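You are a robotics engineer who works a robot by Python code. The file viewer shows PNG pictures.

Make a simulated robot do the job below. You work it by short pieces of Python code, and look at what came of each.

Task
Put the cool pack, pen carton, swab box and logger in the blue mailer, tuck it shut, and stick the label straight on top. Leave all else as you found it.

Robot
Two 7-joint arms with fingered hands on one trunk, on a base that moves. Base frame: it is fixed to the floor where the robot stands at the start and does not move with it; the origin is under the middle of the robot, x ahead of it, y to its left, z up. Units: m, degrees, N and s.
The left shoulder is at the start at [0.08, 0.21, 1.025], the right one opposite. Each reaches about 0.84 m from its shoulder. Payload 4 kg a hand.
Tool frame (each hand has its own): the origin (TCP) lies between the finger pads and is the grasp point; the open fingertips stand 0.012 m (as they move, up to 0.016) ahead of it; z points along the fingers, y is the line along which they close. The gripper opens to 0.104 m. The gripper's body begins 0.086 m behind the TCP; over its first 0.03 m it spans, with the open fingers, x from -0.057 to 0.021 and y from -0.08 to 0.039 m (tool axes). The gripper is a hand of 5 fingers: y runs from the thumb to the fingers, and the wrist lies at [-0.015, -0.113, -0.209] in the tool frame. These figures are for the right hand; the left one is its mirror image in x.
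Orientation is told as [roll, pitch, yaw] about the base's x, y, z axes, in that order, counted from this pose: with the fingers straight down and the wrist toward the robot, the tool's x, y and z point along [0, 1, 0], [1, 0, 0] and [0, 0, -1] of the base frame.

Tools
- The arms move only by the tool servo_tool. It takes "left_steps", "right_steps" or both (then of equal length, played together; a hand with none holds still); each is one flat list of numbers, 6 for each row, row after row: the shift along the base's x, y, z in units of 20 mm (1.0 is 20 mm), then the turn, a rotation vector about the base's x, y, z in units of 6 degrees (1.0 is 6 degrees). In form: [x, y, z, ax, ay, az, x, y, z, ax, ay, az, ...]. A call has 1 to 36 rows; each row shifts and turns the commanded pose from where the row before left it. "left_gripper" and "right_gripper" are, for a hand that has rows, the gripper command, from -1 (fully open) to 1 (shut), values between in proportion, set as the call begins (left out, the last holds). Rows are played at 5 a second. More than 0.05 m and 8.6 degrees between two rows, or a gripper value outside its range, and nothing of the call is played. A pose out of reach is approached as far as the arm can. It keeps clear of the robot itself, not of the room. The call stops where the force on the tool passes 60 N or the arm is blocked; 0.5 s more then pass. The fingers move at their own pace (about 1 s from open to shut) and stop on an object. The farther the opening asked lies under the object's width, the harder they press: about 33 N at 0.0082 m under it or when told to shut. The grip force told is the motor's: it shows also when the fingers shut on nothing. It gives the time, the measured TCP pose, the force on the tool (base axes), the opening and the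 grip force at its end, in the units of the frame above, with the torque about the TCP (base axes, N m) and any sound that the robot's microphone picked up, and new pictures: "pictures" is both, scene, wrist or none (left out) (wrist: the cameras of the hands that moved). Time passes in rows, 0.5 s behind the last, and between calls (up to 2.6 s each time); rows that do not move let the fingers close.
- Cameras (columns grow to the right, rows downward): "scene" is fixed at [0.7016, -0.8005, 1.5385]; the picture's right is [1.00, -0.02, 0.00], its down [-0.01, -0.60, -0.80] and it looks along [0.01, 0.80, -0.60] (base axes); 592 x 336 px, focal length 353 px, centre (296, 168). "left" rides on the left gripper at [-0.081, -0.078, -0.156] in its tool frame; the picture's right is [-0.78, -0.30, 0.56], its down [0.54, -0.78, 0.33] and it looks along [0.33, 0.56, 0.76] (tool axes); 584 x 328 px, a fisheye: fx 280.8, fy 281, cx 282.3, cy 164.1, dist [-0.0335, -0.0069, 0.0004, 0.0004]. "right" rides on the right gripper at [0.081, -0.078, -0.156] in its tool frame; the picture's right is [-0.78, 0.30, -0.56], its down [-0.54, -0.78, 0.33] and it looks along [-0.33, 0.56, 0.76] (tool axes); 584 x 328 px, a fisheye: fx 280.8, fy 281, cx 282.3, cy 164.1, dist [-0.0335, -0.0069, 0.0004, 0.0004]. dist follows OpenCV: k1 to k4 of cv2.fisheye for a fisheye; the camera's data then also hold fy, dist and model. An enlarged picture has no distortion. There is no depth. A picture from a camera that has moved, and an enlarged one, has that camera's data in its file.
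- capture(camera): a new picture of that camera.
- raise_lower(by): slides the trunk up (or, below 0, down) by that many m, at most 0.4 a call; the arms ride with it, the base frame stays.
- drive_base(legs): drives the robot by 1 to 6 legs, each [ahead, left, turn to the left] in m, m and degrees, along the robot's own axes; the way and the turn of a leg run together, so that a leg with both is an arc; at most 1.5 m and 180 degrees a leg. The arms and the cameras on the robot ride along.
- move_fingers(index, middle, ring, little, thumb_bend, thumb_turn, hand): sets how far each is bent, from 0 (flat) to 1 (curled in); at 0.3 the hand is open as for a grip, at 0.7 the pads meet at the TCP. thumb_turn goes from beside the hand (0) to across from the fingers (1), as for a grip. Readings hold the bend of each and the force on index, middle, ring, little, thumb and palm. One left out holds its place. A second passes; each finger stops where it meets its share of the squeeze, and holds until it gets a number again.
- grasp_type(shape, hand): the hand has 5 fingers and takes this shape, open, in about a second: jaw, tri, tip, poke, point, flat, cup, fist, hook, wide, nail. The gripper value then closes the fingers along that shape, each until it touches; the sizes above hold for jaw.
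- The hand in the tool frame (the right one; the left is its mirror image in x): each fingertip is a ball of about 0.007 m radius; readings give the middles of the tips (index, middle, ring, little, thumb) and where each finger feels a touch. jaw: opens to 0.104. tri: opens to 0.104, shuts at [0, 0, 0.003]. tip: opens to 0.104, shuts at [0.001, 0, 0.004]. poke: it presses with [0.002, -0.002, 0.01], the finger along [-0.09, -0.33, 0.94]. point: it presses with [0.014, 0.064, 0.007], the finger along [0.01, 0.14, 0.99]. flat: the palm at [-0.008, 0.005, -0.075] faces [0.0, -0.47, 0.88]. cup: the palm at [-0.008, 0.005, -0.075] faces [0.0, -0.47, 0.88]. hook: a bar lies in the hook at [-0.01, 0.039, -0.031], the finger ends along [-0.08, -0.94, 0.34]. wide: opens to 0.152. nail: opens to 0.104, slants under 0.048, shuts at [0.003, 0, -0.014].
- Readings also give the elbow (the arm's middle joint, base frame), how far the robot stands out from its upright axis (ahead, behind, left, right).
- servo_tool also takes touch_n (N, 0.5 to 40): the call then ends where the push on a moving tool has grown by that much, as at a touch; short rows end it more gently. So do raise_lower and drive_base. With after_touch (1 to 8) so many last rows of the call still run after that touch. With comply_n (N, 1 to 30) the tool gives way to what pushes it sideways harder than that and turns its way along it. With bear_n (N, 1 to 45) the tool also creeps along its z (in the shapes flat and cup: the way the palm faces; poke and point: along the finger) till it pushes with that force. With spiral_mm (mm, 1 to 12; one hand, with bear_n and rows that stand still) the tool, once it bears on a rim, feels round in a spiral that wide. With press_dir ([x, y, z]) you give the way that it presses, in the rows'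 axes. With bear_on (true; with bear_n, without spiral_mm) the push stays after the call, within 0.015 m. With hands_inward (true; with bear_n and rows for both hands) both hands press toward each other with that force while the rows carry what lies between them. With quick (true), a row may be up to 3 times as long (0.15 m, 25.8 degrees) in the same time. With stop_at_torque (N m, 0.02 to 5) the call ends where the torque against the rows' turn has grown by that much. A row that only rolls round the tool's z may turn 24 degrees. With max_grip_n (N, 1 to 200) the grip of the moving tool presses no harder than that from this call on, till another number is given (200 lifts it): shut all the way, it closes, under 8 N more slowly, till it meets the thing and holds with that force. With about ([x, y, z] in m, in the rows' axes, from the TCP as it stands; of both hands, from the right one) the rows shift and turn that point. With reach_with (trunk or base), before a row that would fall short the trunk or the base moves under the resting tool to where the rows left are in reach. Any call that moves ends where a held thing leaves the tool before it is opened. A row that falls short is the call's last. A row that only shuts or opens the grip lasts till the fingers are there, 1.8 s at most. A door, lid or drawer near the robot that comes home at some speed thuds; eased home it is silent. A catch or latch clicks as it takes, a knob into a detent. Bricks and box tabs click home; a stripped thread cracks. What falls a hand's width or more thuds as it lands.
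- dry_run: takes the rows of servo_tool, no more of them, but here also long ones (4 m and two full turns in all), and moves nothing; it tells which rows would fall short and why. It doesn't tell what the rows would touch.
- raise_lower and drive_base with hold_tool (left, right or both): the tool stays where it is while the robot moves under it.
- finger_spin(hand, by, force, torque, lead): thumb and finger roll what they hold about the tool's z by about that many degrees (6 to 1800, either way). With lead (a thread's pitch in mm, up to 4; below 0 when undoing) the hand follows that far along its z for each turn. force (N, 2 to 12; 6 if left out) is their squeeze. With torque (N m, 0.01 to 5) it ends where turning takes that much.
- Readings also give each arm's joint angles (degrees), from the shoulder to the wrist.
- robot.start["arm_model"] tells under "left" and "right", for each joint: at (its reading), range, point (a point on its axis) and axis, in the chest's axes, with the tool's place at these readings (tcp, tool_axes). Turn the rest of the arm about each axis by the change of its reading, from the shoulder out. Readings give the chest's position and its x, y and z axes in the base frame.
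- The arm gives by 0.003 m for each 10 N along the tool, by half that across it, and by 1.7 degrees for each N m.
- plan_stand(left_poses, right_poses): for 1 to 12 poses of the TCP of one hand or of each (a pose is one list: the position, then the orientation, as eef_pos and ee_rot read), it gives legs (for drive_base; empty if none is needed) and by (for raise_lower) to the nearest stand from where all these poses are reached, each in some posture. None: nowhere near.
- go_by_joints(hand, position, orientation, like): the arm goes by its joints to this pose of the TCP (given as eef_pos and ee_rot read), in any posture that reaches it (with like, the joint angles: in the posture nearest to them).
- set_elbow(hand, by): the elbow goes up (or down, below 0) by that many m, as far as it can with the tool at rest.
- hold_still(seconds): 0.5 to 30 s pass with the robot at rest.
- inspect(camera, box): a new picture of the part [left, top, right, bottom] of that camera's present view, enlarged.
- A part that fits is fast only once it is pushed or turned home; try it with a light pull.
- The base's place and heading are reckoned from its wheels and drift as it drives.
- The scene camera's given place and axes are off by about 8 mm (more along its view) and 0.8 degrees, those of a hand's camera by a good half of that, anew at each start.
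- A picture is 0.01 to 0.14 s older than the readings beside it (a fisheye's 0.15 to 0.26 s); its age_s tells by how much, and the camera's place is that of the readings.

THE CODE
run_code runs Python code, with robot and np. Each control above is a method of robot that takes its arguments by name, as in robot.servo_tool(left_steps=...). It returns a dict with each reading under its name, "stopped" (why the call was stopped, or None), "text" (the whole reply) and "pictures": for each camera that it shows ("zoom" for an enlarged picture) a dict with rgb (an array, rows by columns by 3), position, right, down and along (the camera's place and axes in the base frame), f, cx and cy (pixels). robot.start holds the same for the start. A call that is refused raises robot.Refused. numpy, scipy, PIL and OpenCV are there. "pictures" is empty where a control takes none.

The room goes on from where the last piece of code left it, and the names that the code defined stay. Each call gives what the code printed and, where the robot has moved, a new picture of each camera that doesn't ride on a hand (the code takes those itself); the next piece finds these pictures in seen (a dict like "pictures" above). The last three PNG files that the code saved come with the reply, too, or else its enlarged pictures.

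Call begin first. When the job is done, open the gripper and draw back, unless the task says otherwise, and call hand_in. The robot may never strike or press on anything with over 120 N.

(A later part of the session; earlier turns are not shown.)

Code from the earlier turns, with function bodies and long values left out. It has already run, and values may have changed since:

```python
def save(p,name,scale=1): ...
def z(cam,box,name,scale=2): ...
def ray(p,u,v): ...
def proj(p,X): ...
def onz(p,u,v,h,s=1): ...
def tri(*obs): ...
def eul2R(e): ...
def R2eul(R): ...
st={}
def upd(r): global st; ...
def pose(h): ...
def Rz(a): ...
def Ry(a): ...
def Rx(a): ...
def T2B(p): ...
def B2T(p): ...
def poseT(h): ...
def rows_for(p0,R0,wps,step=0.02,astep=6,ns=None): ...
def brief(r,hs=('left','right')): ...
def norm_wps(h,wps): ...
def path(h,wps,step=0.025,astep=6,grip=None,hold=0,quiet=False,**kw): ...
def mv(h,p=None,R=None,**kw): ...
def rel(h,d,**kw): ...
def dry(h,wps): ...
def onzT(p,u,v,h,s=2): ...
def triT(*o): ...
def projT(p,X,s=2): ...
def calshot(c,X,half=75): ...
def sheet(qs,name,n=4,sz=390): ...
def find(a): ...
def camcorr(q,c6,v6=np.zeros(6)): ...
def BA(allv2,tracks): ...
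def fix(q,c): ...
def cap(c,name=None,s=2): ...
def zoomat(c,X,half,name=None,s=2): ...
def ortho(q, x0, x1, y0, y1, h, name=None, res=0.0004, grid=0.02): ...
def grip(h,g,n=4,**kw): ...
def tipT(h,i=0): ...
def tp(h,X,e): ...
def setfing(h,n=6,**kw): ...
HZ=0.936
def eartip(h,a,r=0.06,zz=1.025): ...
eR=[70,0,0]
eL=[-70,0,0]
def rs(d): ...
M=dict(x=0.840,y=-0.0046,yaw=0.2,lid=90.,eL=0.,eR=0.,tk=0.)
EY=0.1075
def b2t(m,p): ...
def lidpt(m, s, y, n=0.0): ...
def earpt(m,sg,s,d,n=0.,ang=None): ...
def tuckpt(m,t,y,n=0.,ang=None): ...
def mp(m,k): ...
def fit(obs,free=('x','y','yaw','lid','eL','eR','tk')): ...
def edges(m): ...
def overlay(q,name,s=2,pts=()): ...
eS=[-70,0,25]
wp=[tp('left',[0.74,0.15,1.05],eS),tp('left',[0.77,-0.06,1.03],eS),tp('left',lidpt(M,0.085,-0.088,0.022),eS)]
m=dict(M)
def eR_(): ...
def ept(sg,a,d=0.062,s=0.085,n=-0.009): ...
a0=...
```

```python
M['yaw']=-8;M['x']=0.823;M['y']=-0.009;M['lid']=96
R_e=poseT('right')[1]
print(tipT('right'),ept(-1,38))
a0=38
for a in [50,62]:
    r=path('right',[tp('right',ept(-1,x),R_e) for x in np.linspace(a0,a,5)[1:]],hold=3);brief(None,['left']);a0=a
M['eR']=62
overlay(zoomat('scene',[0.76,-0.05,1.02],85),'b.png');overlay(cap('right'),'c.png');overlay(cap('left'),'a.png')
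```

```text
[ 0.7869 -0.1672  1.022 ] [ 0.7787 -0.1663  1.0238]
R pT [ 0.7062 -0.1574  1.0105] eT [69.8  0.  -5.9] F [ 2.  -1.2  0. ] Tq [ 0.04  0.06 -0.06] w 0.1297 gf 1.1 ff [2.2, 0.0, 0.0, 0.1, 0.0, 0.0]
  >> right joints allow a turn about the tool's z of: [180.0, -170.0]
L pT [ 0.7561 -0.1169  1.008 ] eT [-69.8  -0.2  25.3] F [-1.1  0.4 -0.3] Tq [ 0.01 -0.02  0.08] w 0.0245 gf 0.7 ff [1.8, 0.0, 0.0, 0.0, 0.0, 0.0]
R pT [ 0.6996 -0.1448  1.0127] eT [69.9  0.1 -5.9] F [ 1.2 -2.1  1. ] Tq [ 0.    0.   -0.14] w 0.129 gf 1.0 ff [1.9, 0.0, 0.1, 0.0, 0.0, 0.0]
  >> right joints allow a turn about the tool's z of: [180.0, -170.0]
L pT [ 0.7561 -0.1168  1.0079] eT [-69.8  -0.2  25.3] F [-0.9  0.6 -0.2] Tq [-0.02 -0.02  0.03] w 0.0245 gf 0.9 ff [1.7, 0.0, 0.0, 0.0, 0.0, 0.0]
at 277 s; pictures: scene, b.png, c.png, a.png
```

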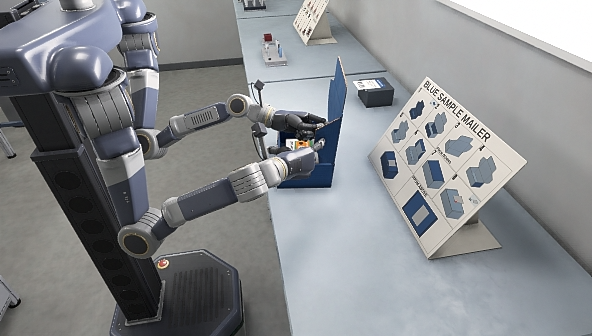

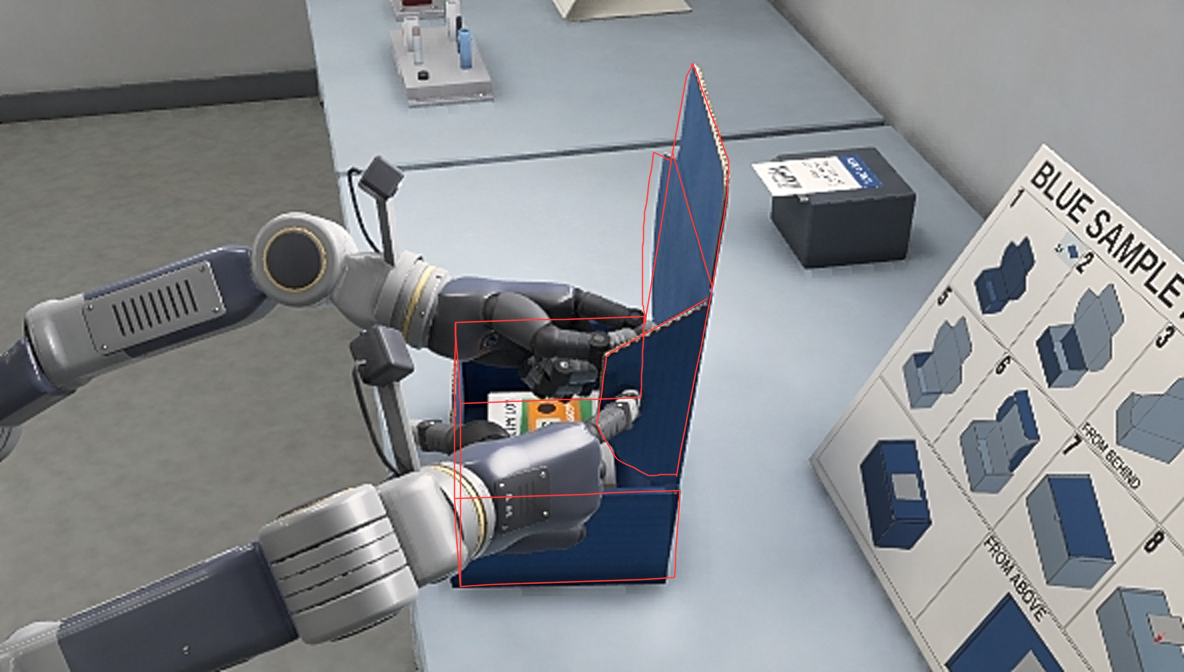

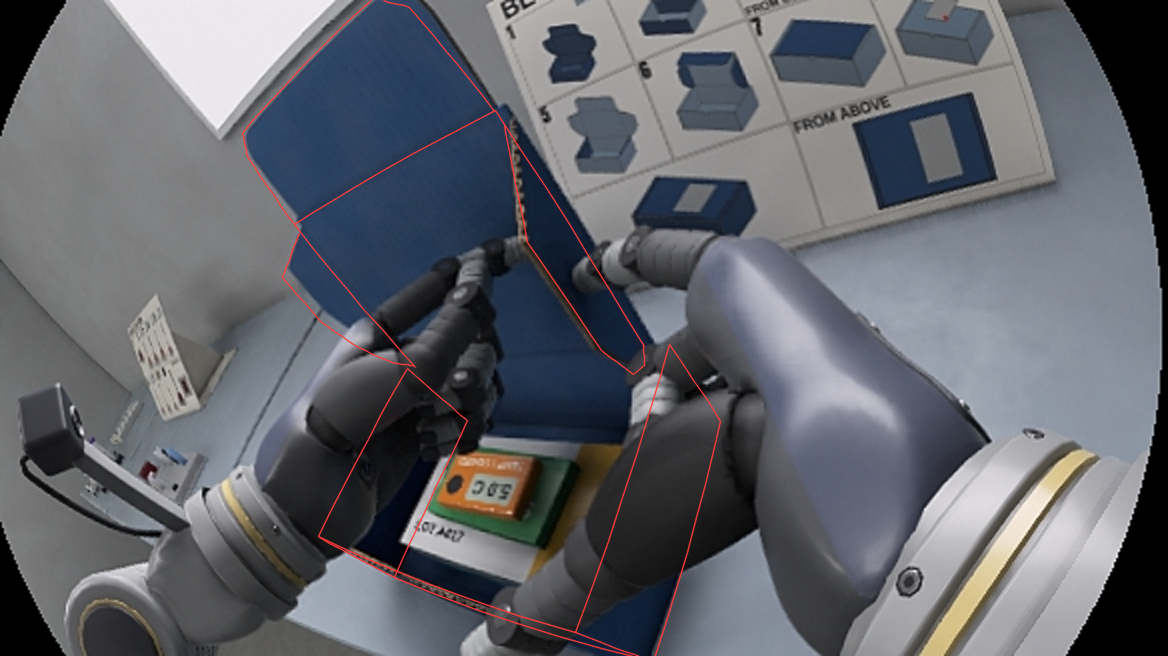

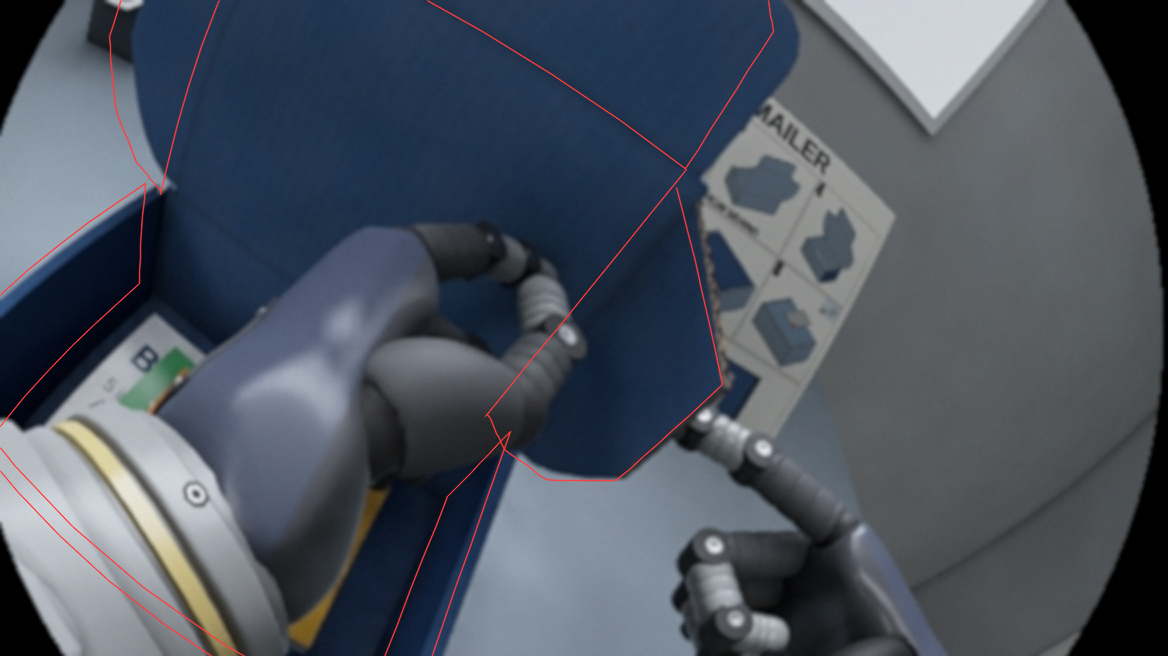

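```python
r=path('right',[tp('right',ept(-1,x),R_e) for x in [66,70]],hold=2);brief(None,['left'])
path('right',[tp('right',ept(-1,x),R_e) for x in [55,40]]+[tp('right',[0.77,-0.24,1.035],R_e),([0.68,-0.33,1.06],eR)],step=0.015,hold=1)
path('left',[tp('left',[0.785,-0.07,1.025],eS),tp('left',[0.74,0.15,1.05],eS),([0.70,0.31,1.06],eL)],hold=1)
setfing('left',thumb_bend=0,thumb_turn=1)
qL=zoomat('left',[0.76,0.0,0.99],90,'a.png');qR=zoomat('right',[0.76,0.0,0.99],90,'b.png');qS=zoomat('scene',[0.8,-0.05,1.02],85,'c.png')
```

```text
R pT [ 0.6966 -0.1376  1.0126] eT [69.9  0.  -5.9] F [ 1.1 -1.6 -0.1] Tq [ 0.06  0.02 -0.1 ] w 0.129 gf 0.7 ff [1.9, 0.1, 0.1, 0.1, 0.0, 0.1]
  >> right joints allow a turn about the tool's z of: [180.0, -180.0]
L pT [ 0.756  -0.1168  1.008 ] eT [-69.8  -0.2  25.3] F [-2.   0.9  0.4] Tq [-0.02 -0.08  0.08] w 0.0245 gf 0.9 ff [1.7, 0.0, 0.0, 0.1, 0.1, 0.0]
R pT [ 0.6809 -0.3291  1.0611] eT [70.2 -0.1 -0.1] F [ 0.6  0.3 -0.5] Tq [-0.01 -0.02  0.  ] w 0.1262 gf 0.1 ff [0.1, 0.0, 0.0, 0.0, 0.1, 0.1]
  >> right joints allow a turn about the tool's z of: [130.0, -80.0]
L pT [0.7001 0.3086 1.058 ] eT [-70.3   0.3  -0.2] F [ 0.3 -0.4 -0.4] Tq [0.01 0.05 0.01] w 0.0252 gf 0.0 ff [0.0, 0.0, 0.1, 0.0, 0.0, 0.0]
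  >> left joints allow a turn about the tool's z of: [80.0, -130.0]
left [[-0.0135, 0.0619, -0.0001], [0.0099, -0.0069, -0.0568], [0.025, -0.0105, -0.0621], [0.0371, -0.0101, -0.0666], [-0.0018, -0.0786, -0.0069]] [0.29, 1.0, 1.0, 1.0, 0.03, 0.95]
at 292 s; pictures: scene, a.png, b.png, c.png
```

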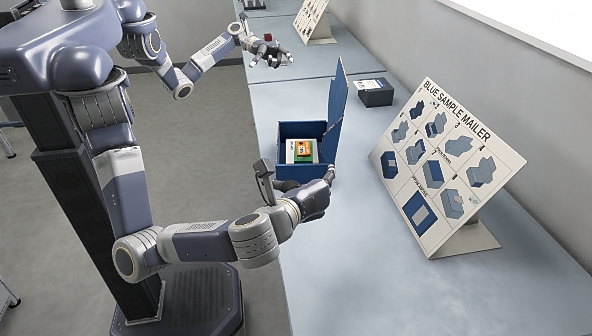

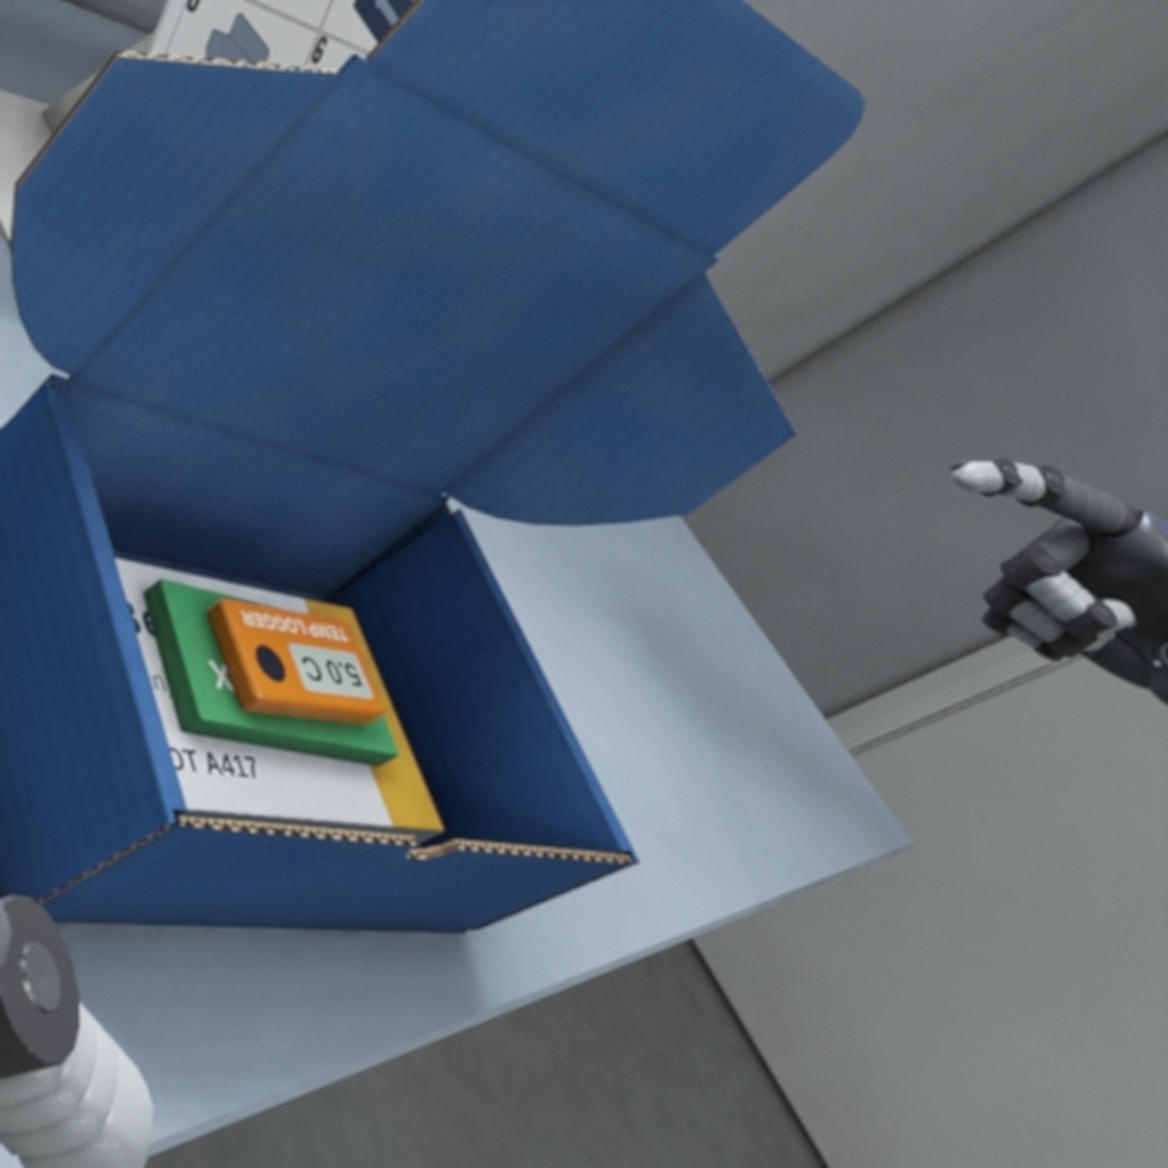

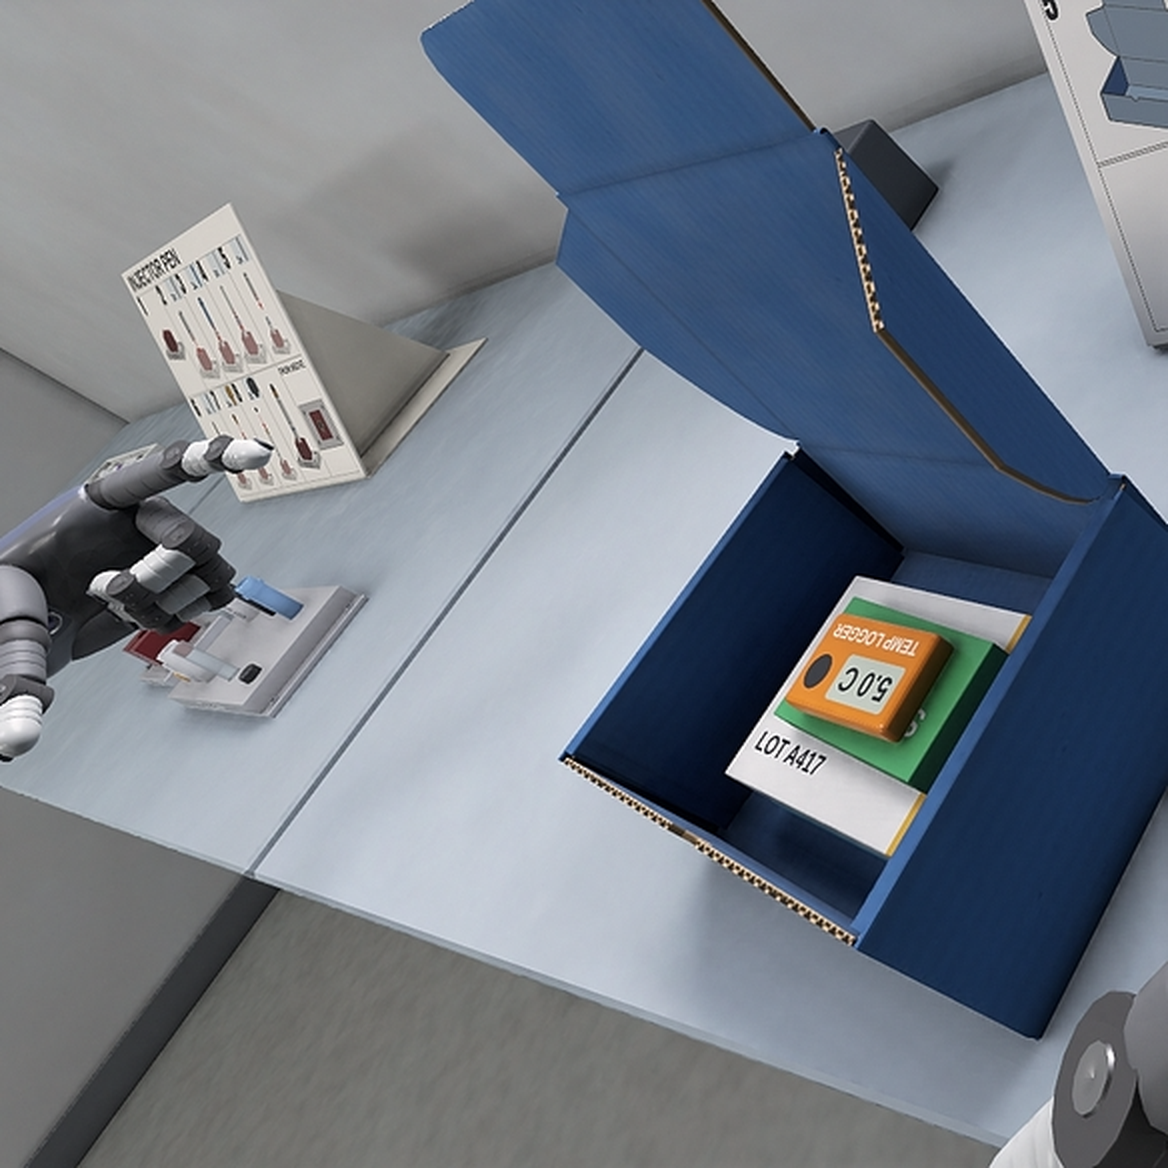

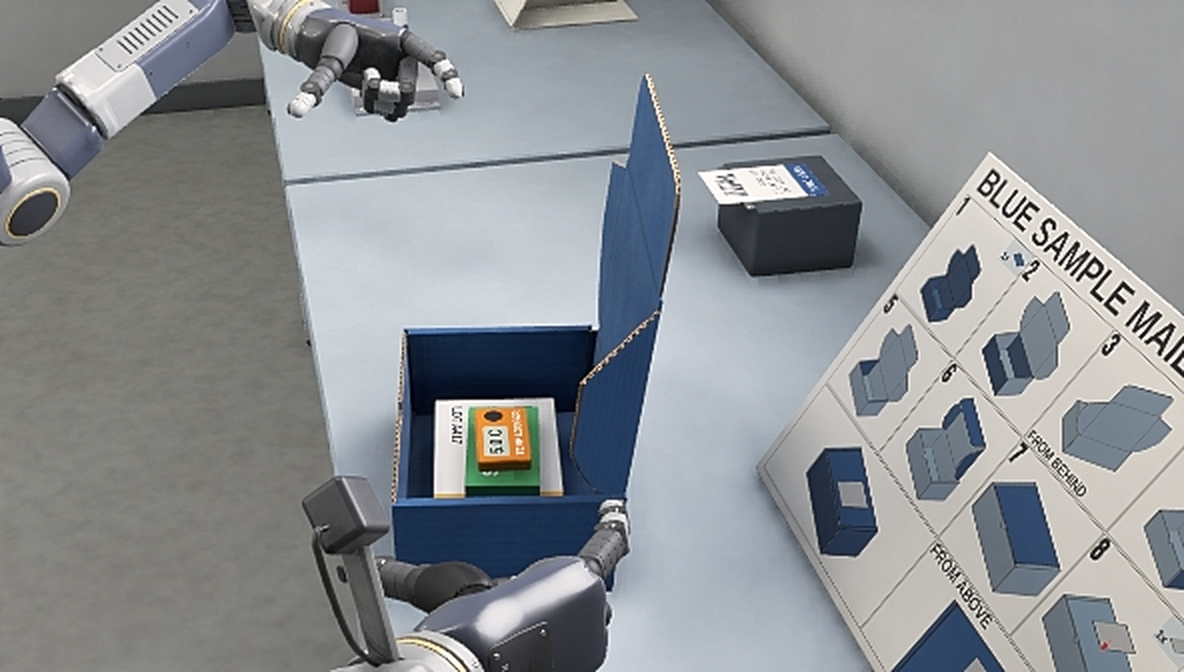

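```python
M['bw']=0.
def lidpt(m,s,y,n=0.):
    a=np.radians(m['lid']);u=np.array([-np.cos(a),0,np.sin(a)]);w=np.array([-np.sin(a),0,-np.cos(a)])
    return b2t(m,np.array([m['bw']/1000,y,HZ])+s*u+n*w)
def mp(m,k,_mp=mp):
    if k in('hL','hR'): return lidpt(m,0,EY if k=='hL' else -EY,0.0015)
    return _mp(m,k)
ALL=('x','y','yaw','lid','eL','eR','tk','bw')
fit([(qL,dict(FLtop=(174,823),FRtop=(638,861),BLtop=(49,384),BRtop=(459,511),lidTL=(357,57),lidTR=(718,259),earLtip=(120,55),earLtip2=(18,187),earRtip=(795,433),earRtip2=(688,515),hL=(70,382),hR=(446,492))),
     (qR,dict(FLtop=(559,759),FRtop=(858,947),FRbot=(1040,1038),BLtop=(786,452),lidTR=(822,130),lidTL=(556,195),earLtip=(556,262),earRtip=(879,331),earRtip2=(1002,468),hL=(800,446)))],ALL)
overlay(qR,'a.png');overlay(qS,'b.png')
```

```text
{'x': 0.8198, 'y': -0.0123, 'yaw': -9.6, 'lid': 96.2, 'eL': 0.4, 'eR': 41.0, 'tk': 0.0, 'bw': 5.7} rms mm 1.05
at 292 s; pictures: a.png, b.png
```

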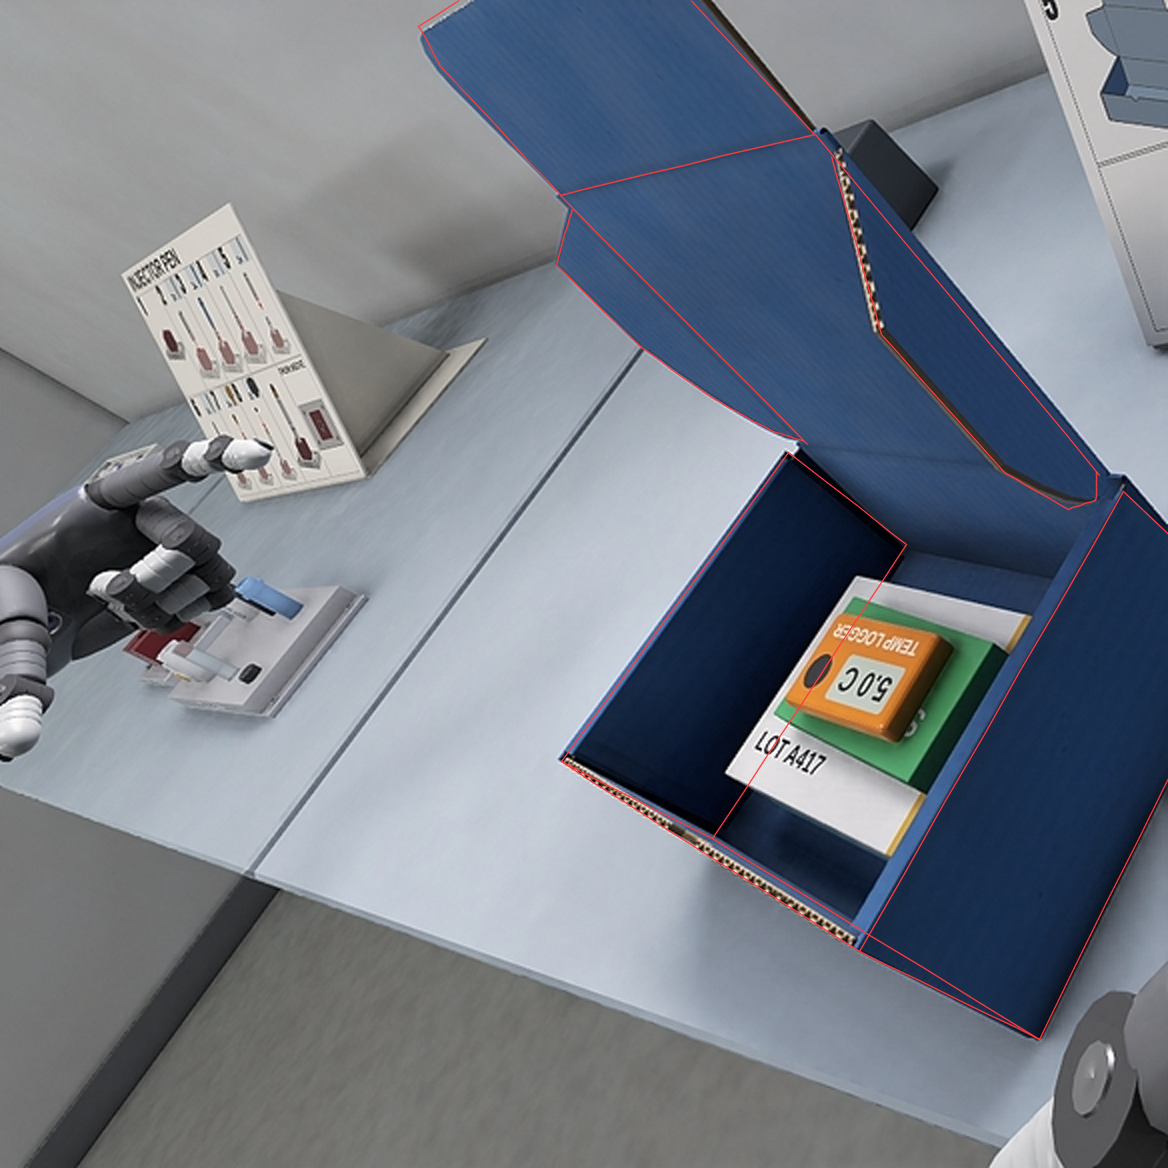

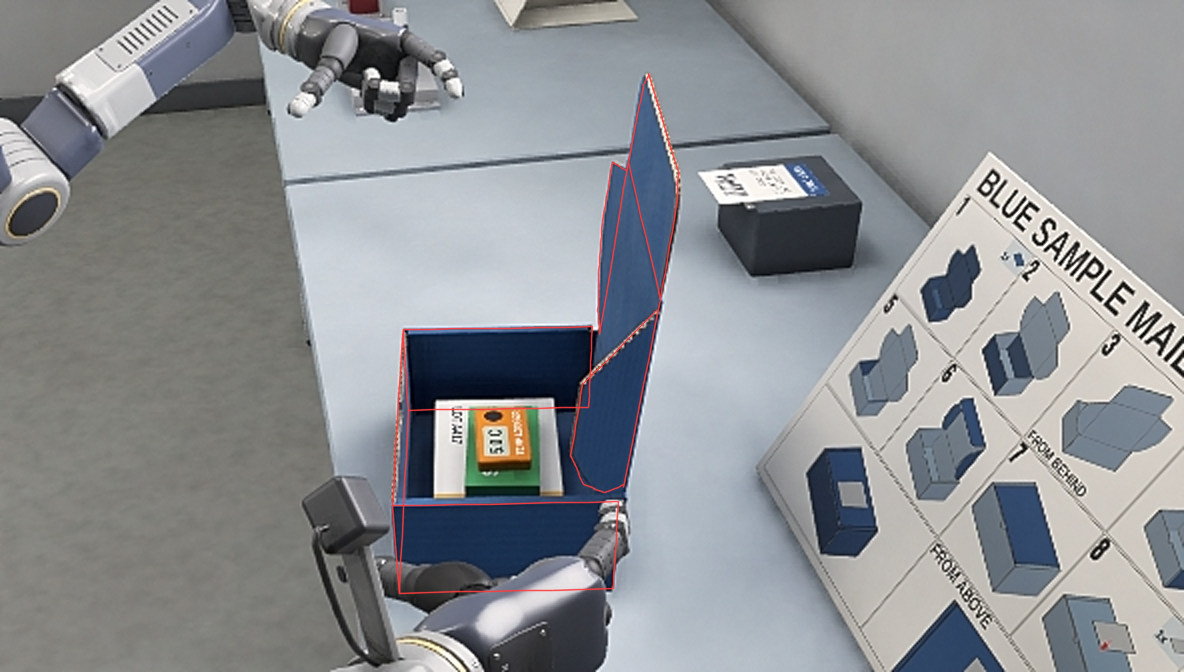

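```python
setfing('right',thumb_bend=1,thumb_turn=0.7)
eSR=Rz(M['yaw'])@eul2R([70,0,-20]); eLL=Rz(M['yaw'])@eul2R(eL)
wp=[tp('right',[0.70,-0.22,1.06],eSR),tp('right',[0.71,-0.05,1.05],eSR),tp('right',lidpt(M,0.085,0.06,0.05),eSR),tp('right',lidpt(M,0.085,0.088,0.0085),eSR)]
dry('right',wp)
path('right',wp[:3],hold=1);path('right',wp[3:],step=0.008,hold=2);print(B2T(st['right_elbow']))
path('left',[tp('left',ept(1,-12,0.14),eLL),tp('left',ept(1,-12),eLL)],step=0.015,hold=1)
overlay(zoomat('scene',[0.76,0.02,1.02],75),'b.png');overlay(cap('right'),'c.png');overlay(cap('left'),'a.png')
```

```text
right [[0.0136, 0.0629, 0.0002], [-0.0097, -0.0068, -0.0569], [-0.0249, -0.0109, -0.0613], [-0.0375, -0.0096, -0.0669], [0.0204, 0.0334, -0.0273]] [0.28, 1.0, 1.0, 1.0, 1.0, 0.84]
every row is in reach
right fingertips at the last pose, as now bent (base frame): [[0.82, 0.203, 1.022], [0.732, 0.17, 1.019], [0.726, 0.162, 1.006], [0.723, 0.153, 0.997], [0.783, 0.192, 1.038]]
R pT [0.7383 0.0817 1.0129] eT [ 69.5   0.  -29.5] F [ 0.4  0.4 -0.2] Tq [ 0.03 -0.01  0.03] w 0.0262 gf 0.0 ff [0.0, 0.0, 0.1, 0.1, 0.1, 0.0]
  >> right joints allow a turn about the tool's z of: [130.0, -340.0]
R pT [0.7837 0.0975 1.0089] eT [ 70.1  -0.1 -29.6] F [ 0.4 -0.5  0.1] Tq [ 0.    0.02 -0.01] w 0.0262 gf 0.1 ff [0.0, 0.0, 0.0, 0.0, 0.1, 0.1]
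  >> right joints allow a turn about the tool's z of: [200.0, -330.0]
[ 0.4294 -0.2534  0.9428]
L pT [0.823  0.16   1.0035] eT [-69.6   0.   -9.4] F [ 0.9 -0.3 -1. ] Tq [ 0.05 -0.02 -0.02] w 0.1263 gf 0.0 ff [0.1, 0.0, 0.1, 0.0, 0.0, 0.0]
  >> left joints allow a turn about the tool's z of: [50.0, -110.0]
at 309 s; pictures: scene, b.png, c.png, a.png
```

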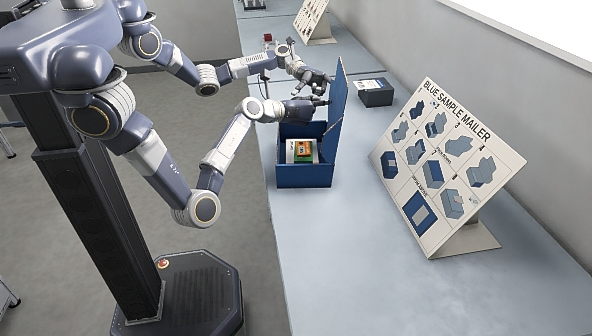

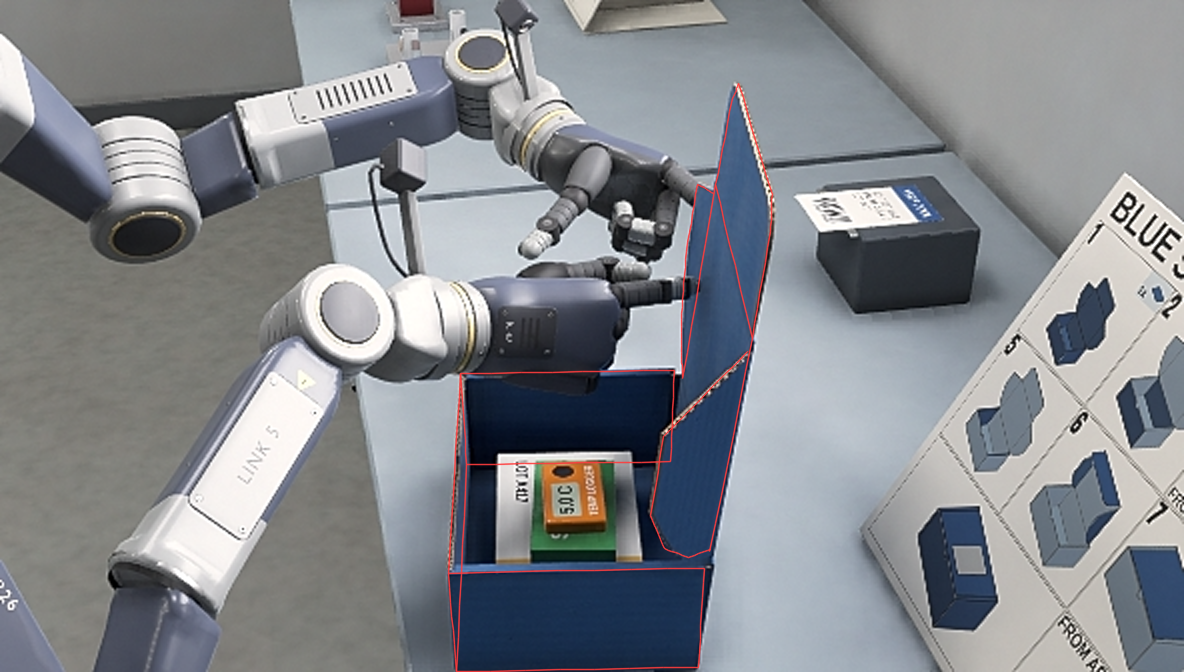

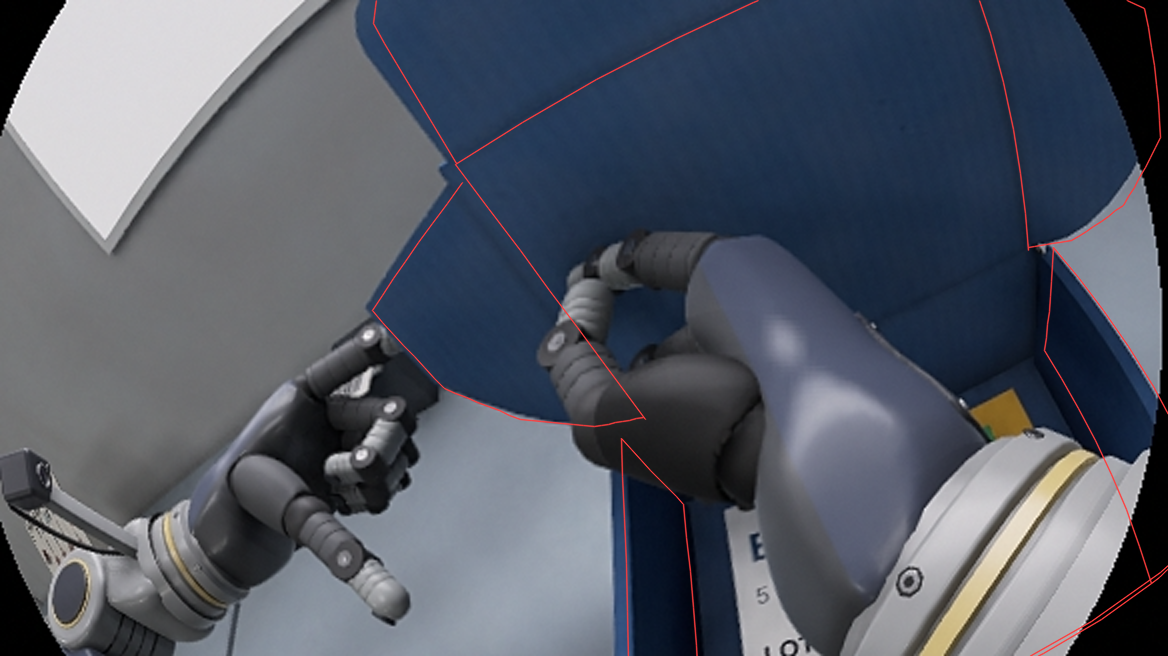

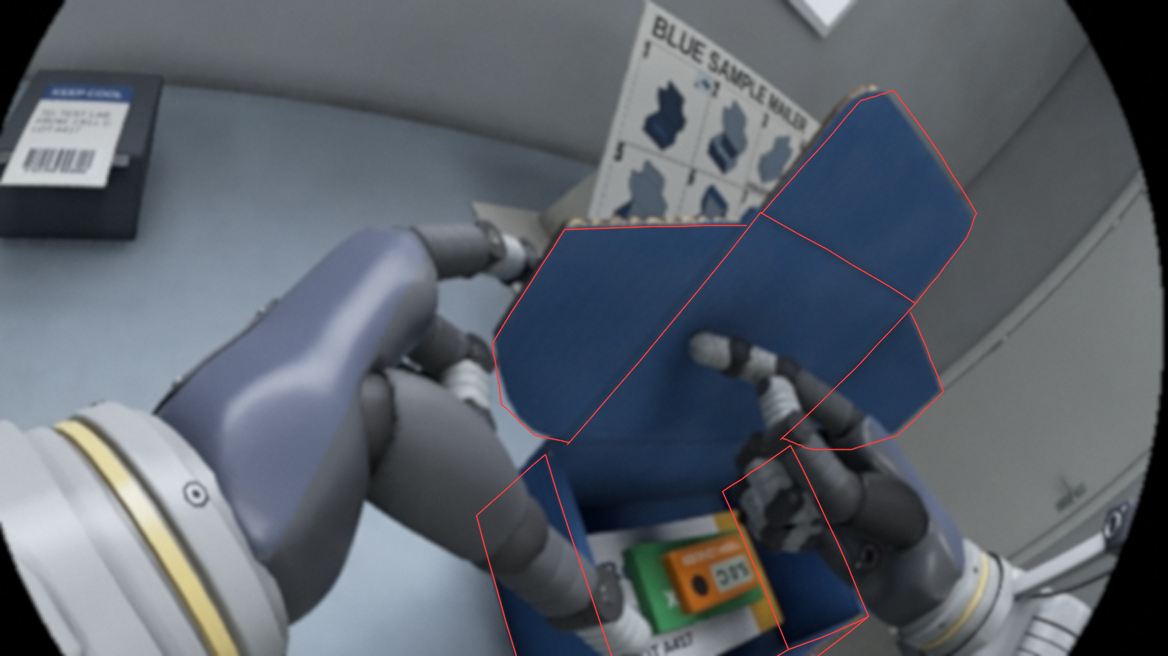

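```python
a0=-12
for a in [15,30,45,60]:
    r=path('left',[tp('left',ept(1,x),eLL) for x in np.linspace(a0,a,6)[1:]],hold=2);brief(None,['right']);a0=a
M['eL']=60
overlay(zoomat('scene',[0.76,0.02,1.02],75),'b.png');overlay(cap('right'),'c.png');overlay(cap('left'),'a.png')
```

```text
L pT [0.7947 0.1685 1.0099] eT [-70.2   0.1  -9.9] F [2.  0.3 0.6] Tq [0.   0.01 0.02] w 0.1282 gf 1.6 ff [1.3, 0.0, 0.0, 0.1, 0.0, 0.0]
  >> left joints allow a turn about the tool's z of: [70.0, -120.0]
R pT [0.7834 0.0972 1.0089] eT [ 70.2  -0.3 -29.6] F [-0.7 -1.1 -0.4] Tq [ 0.01 -0.01 -0.05] w 0.026 gf 0.4 ff [1.4, 0.1, 0.1, 0.0, 0.0, 0.0]
L pT [0.7798 0.1675 1.0094] eT [-70.2   0.1  -9.9] F [ 3.5  0.8 -0.9] Tq [0.01 0.03 0.03] w 0.1299 gf 1.2 ff [2.4, 0.1, 0.0, 0.1, 0.1, 0.0]
  >> left joints allow a turn about the tool's z of: [70.0, -120.0]
R pT [0.7833 0.097  1.0089] eT [ 70.2  -0.3 -29.6] F [-1.9 -0.8  0. ] Tq [-0.04 -0.04 -0.1 ] w 0.0255 gf 0.8 ff [2.2, 0.0, 0.0, 0.0, 0.0, 0.0]
L pT [0.7645 0.1619 1.0128] eT [-69.8  -0.2  -9.3] F [ 2.5  0.7 -0.8] Tq [0.02 0.07 0.07] w 0.1298 gf 1.0 ff [2.2, 0.1, 0.0, 0.0, 0.1, 0.0]
  >> left joints allow a turn about the tool's z of: [80.0, -130.0]
R pT [0.7834 0.0972 1.0088] eT [ 70.1  -0.3 -29.6] F [-1.5  0.4  2.2] Tq [-0.01 -0.05 -0.08] w 0.0253 gf 0.1 ff [2.1, 0.0, 0.0, 0.0, 0.0, 0.0]
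L pT [0.75   0.1517 1.0114] eT [-69.9   0.   -9.4] F [2.7 1.1 0.2] Tq [-0.04  0.03  0.07] w 0.1298 gf 0.5 ff [2.1, 0.1, 0.1, 0.1, 0.1, 0.0]
  >> left joints allow a turn about the tool's z of: [90.0, -130.0]
R pT [0.7834 0.0973 1.0088] eT [ 70.1  -0.3 -29.6] F [-2.   0.5  0.3] Tq [ 0.02 -0.03 -0.09] w 0.0253 gf 1.1 ff [2.1, 0.0, 0.1, 0.0, 0.0, 0.0]
at 315 s; pictures: scene, b.png, c.png, a.png
```

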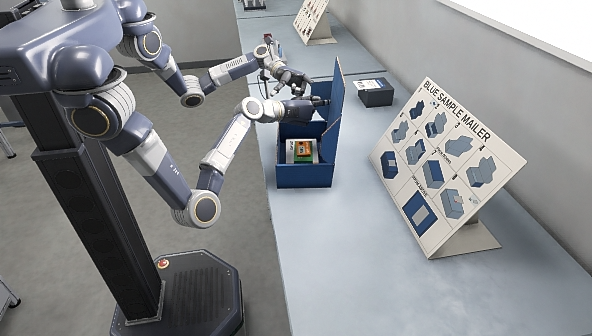

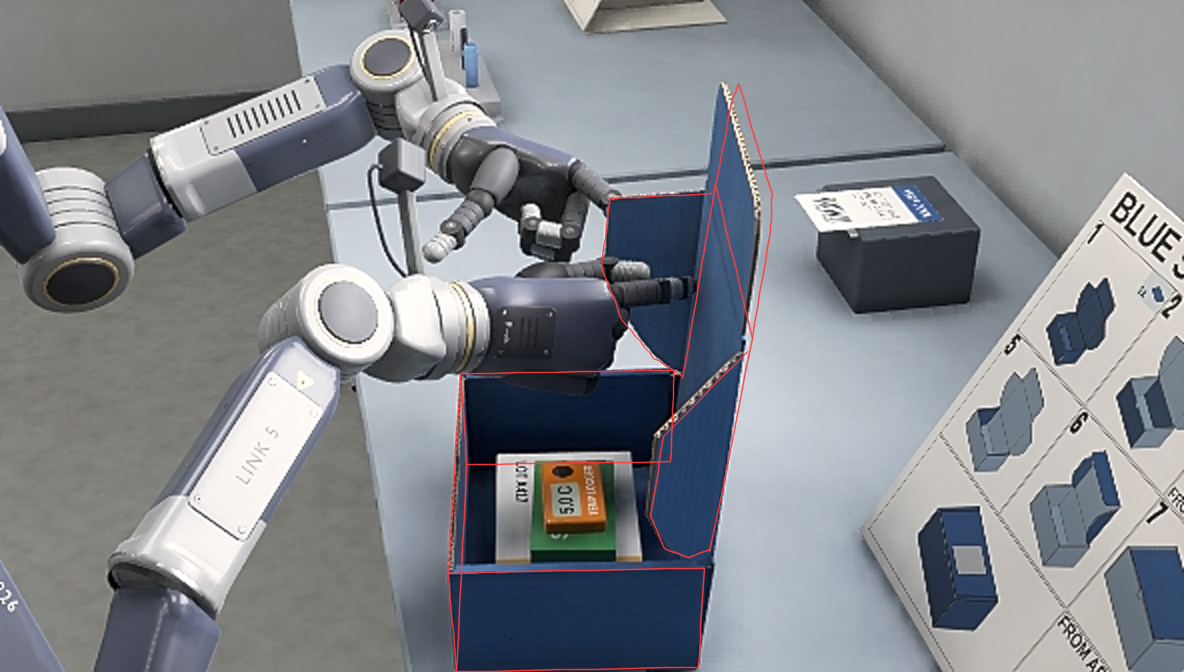

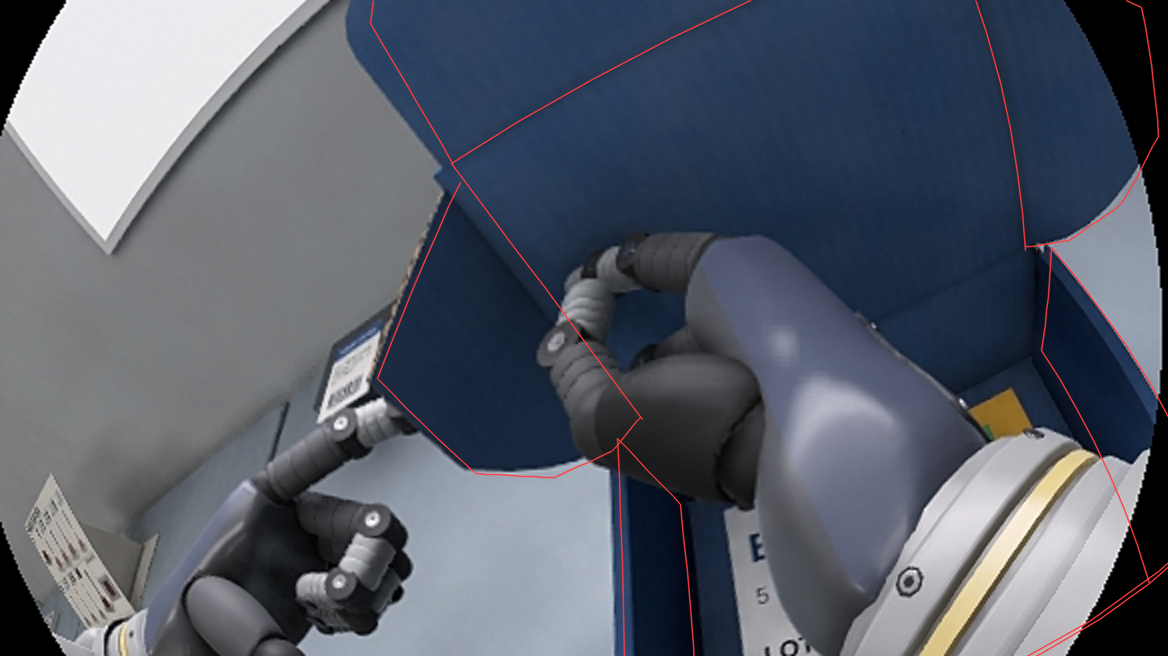

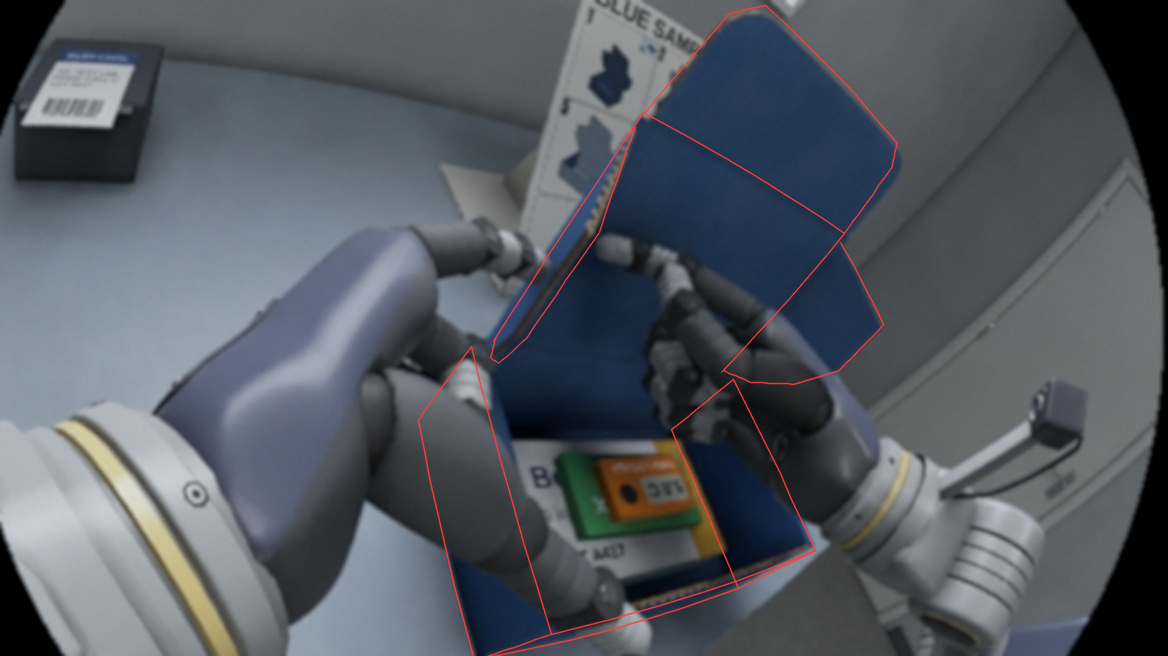

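```python
EY=0.110
def earpt(m,sg,s,d,n=0.,ang=None):
    if d==0.077: d=0.0745
    e=np.radians((m['eL'] if sg>0 else m['eR']) if ang is None else ang)
    return lidpt(m,s,sg*(EY+d*np.cos(e)-n*np.sin(e)),d*np.sin(e)+n*np.cos(e))
M['lid']=94.5
r=path('left',[tp('left',ept(1,x),eLL) for x in [65,70,75,80]],hold=2);brief(None,['right'])
eT=Rz(M['yaw'])@eul2R([-50,0,0])
path('left',[tp('left',ept(1,x),eLL) for x in [65,50,35]]+[tp('left',ept(1,35,0.13),eLL),tp('left',lidpt(M,0.22,0.2,-0.02),eT)],step=0.015,hold=1)
M['eL']=50
eS2=Rz(M['yaw'])@eul2R([95,0,-30])
wp=[tp('right',lidpt(M,0.09,0.08,0.025),eSR),tp('right',lidpt(M,0.135,0.06,0.025),eS2),tp('right',lidpt(M,0.135,0.06,0.008),eS2)]
dry('right',wp)
path('right',wp,step=0.01,astep=5,hold=2);print(B2T(st['right_elbow']))
overlay(zoomat('scene',[0.76,0.02,1.05],75),'b.png');overlay(cap('right'),'c.png');overlay(cap('left'),'a.png')
```

```text
L pT [0.7359 0.1383 1.0141] eT [-70.1   0.   -9.8] F [ 1.1  1.9 -0.3] Tq [ 0.01 -0.01  0.1 ] w 0.1295 gf 0.8 ff [1.8, 0.0, 0.0, 0.0, 0.0, 0.0]
  >> left joints allow a turn about the tool's z of: [90.0, -140.0]
R pT [0.7834 0.0973 1.0088] eT [ 70.1  -0.3 -29.6] F [-2.3 -1.4  0.5] Tq [ 0.01 -0.02 -0.05] w 0.0253 gf 0.2 ff [1.5, 0.0, 0.1, 0.1, 0.1, 0.1]
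L pT [0.8347 0.1948 1.1424] eT [-50.1   0.4 -10. ] F [-0.2 -0.2 -0.4] Tq [ 0.    0.01 -0.01] w 0.1268 gf 0.0 ff [0.0, 0.1, 0.0, 0.0, 0.1, 0.0]
  >> left joints allow a turn about the tool's z of: [70.0, -100.0]
every row is in reach
right fingertips at the last pose, as now bent (base frame): [[0.821, 0.175, 1.072], [0.733, 0.164, 1.043], [0.729, 0.163, 1.028], [0.727, 0.159, 1.015], [0.781, 0.166, 1.076]]
R pT [0.7898 0.0873 1.0575] eT [ 95.1   0.  -39.7] F [ 0.   0.1 -0.2] Tq [-0.03  0.01  0.  ] w 0.0261 gf 0.1 ff [0.0, 0.0, 0.0, 0.1, 0.0, 0.0]
  >> right joints allow a turn about the tool's z of: [200.0, -10.0]
[ 0.4004 -0.2292  0.9299]
at 324 s; pictures: scene, b.png, c.png, a.png
```

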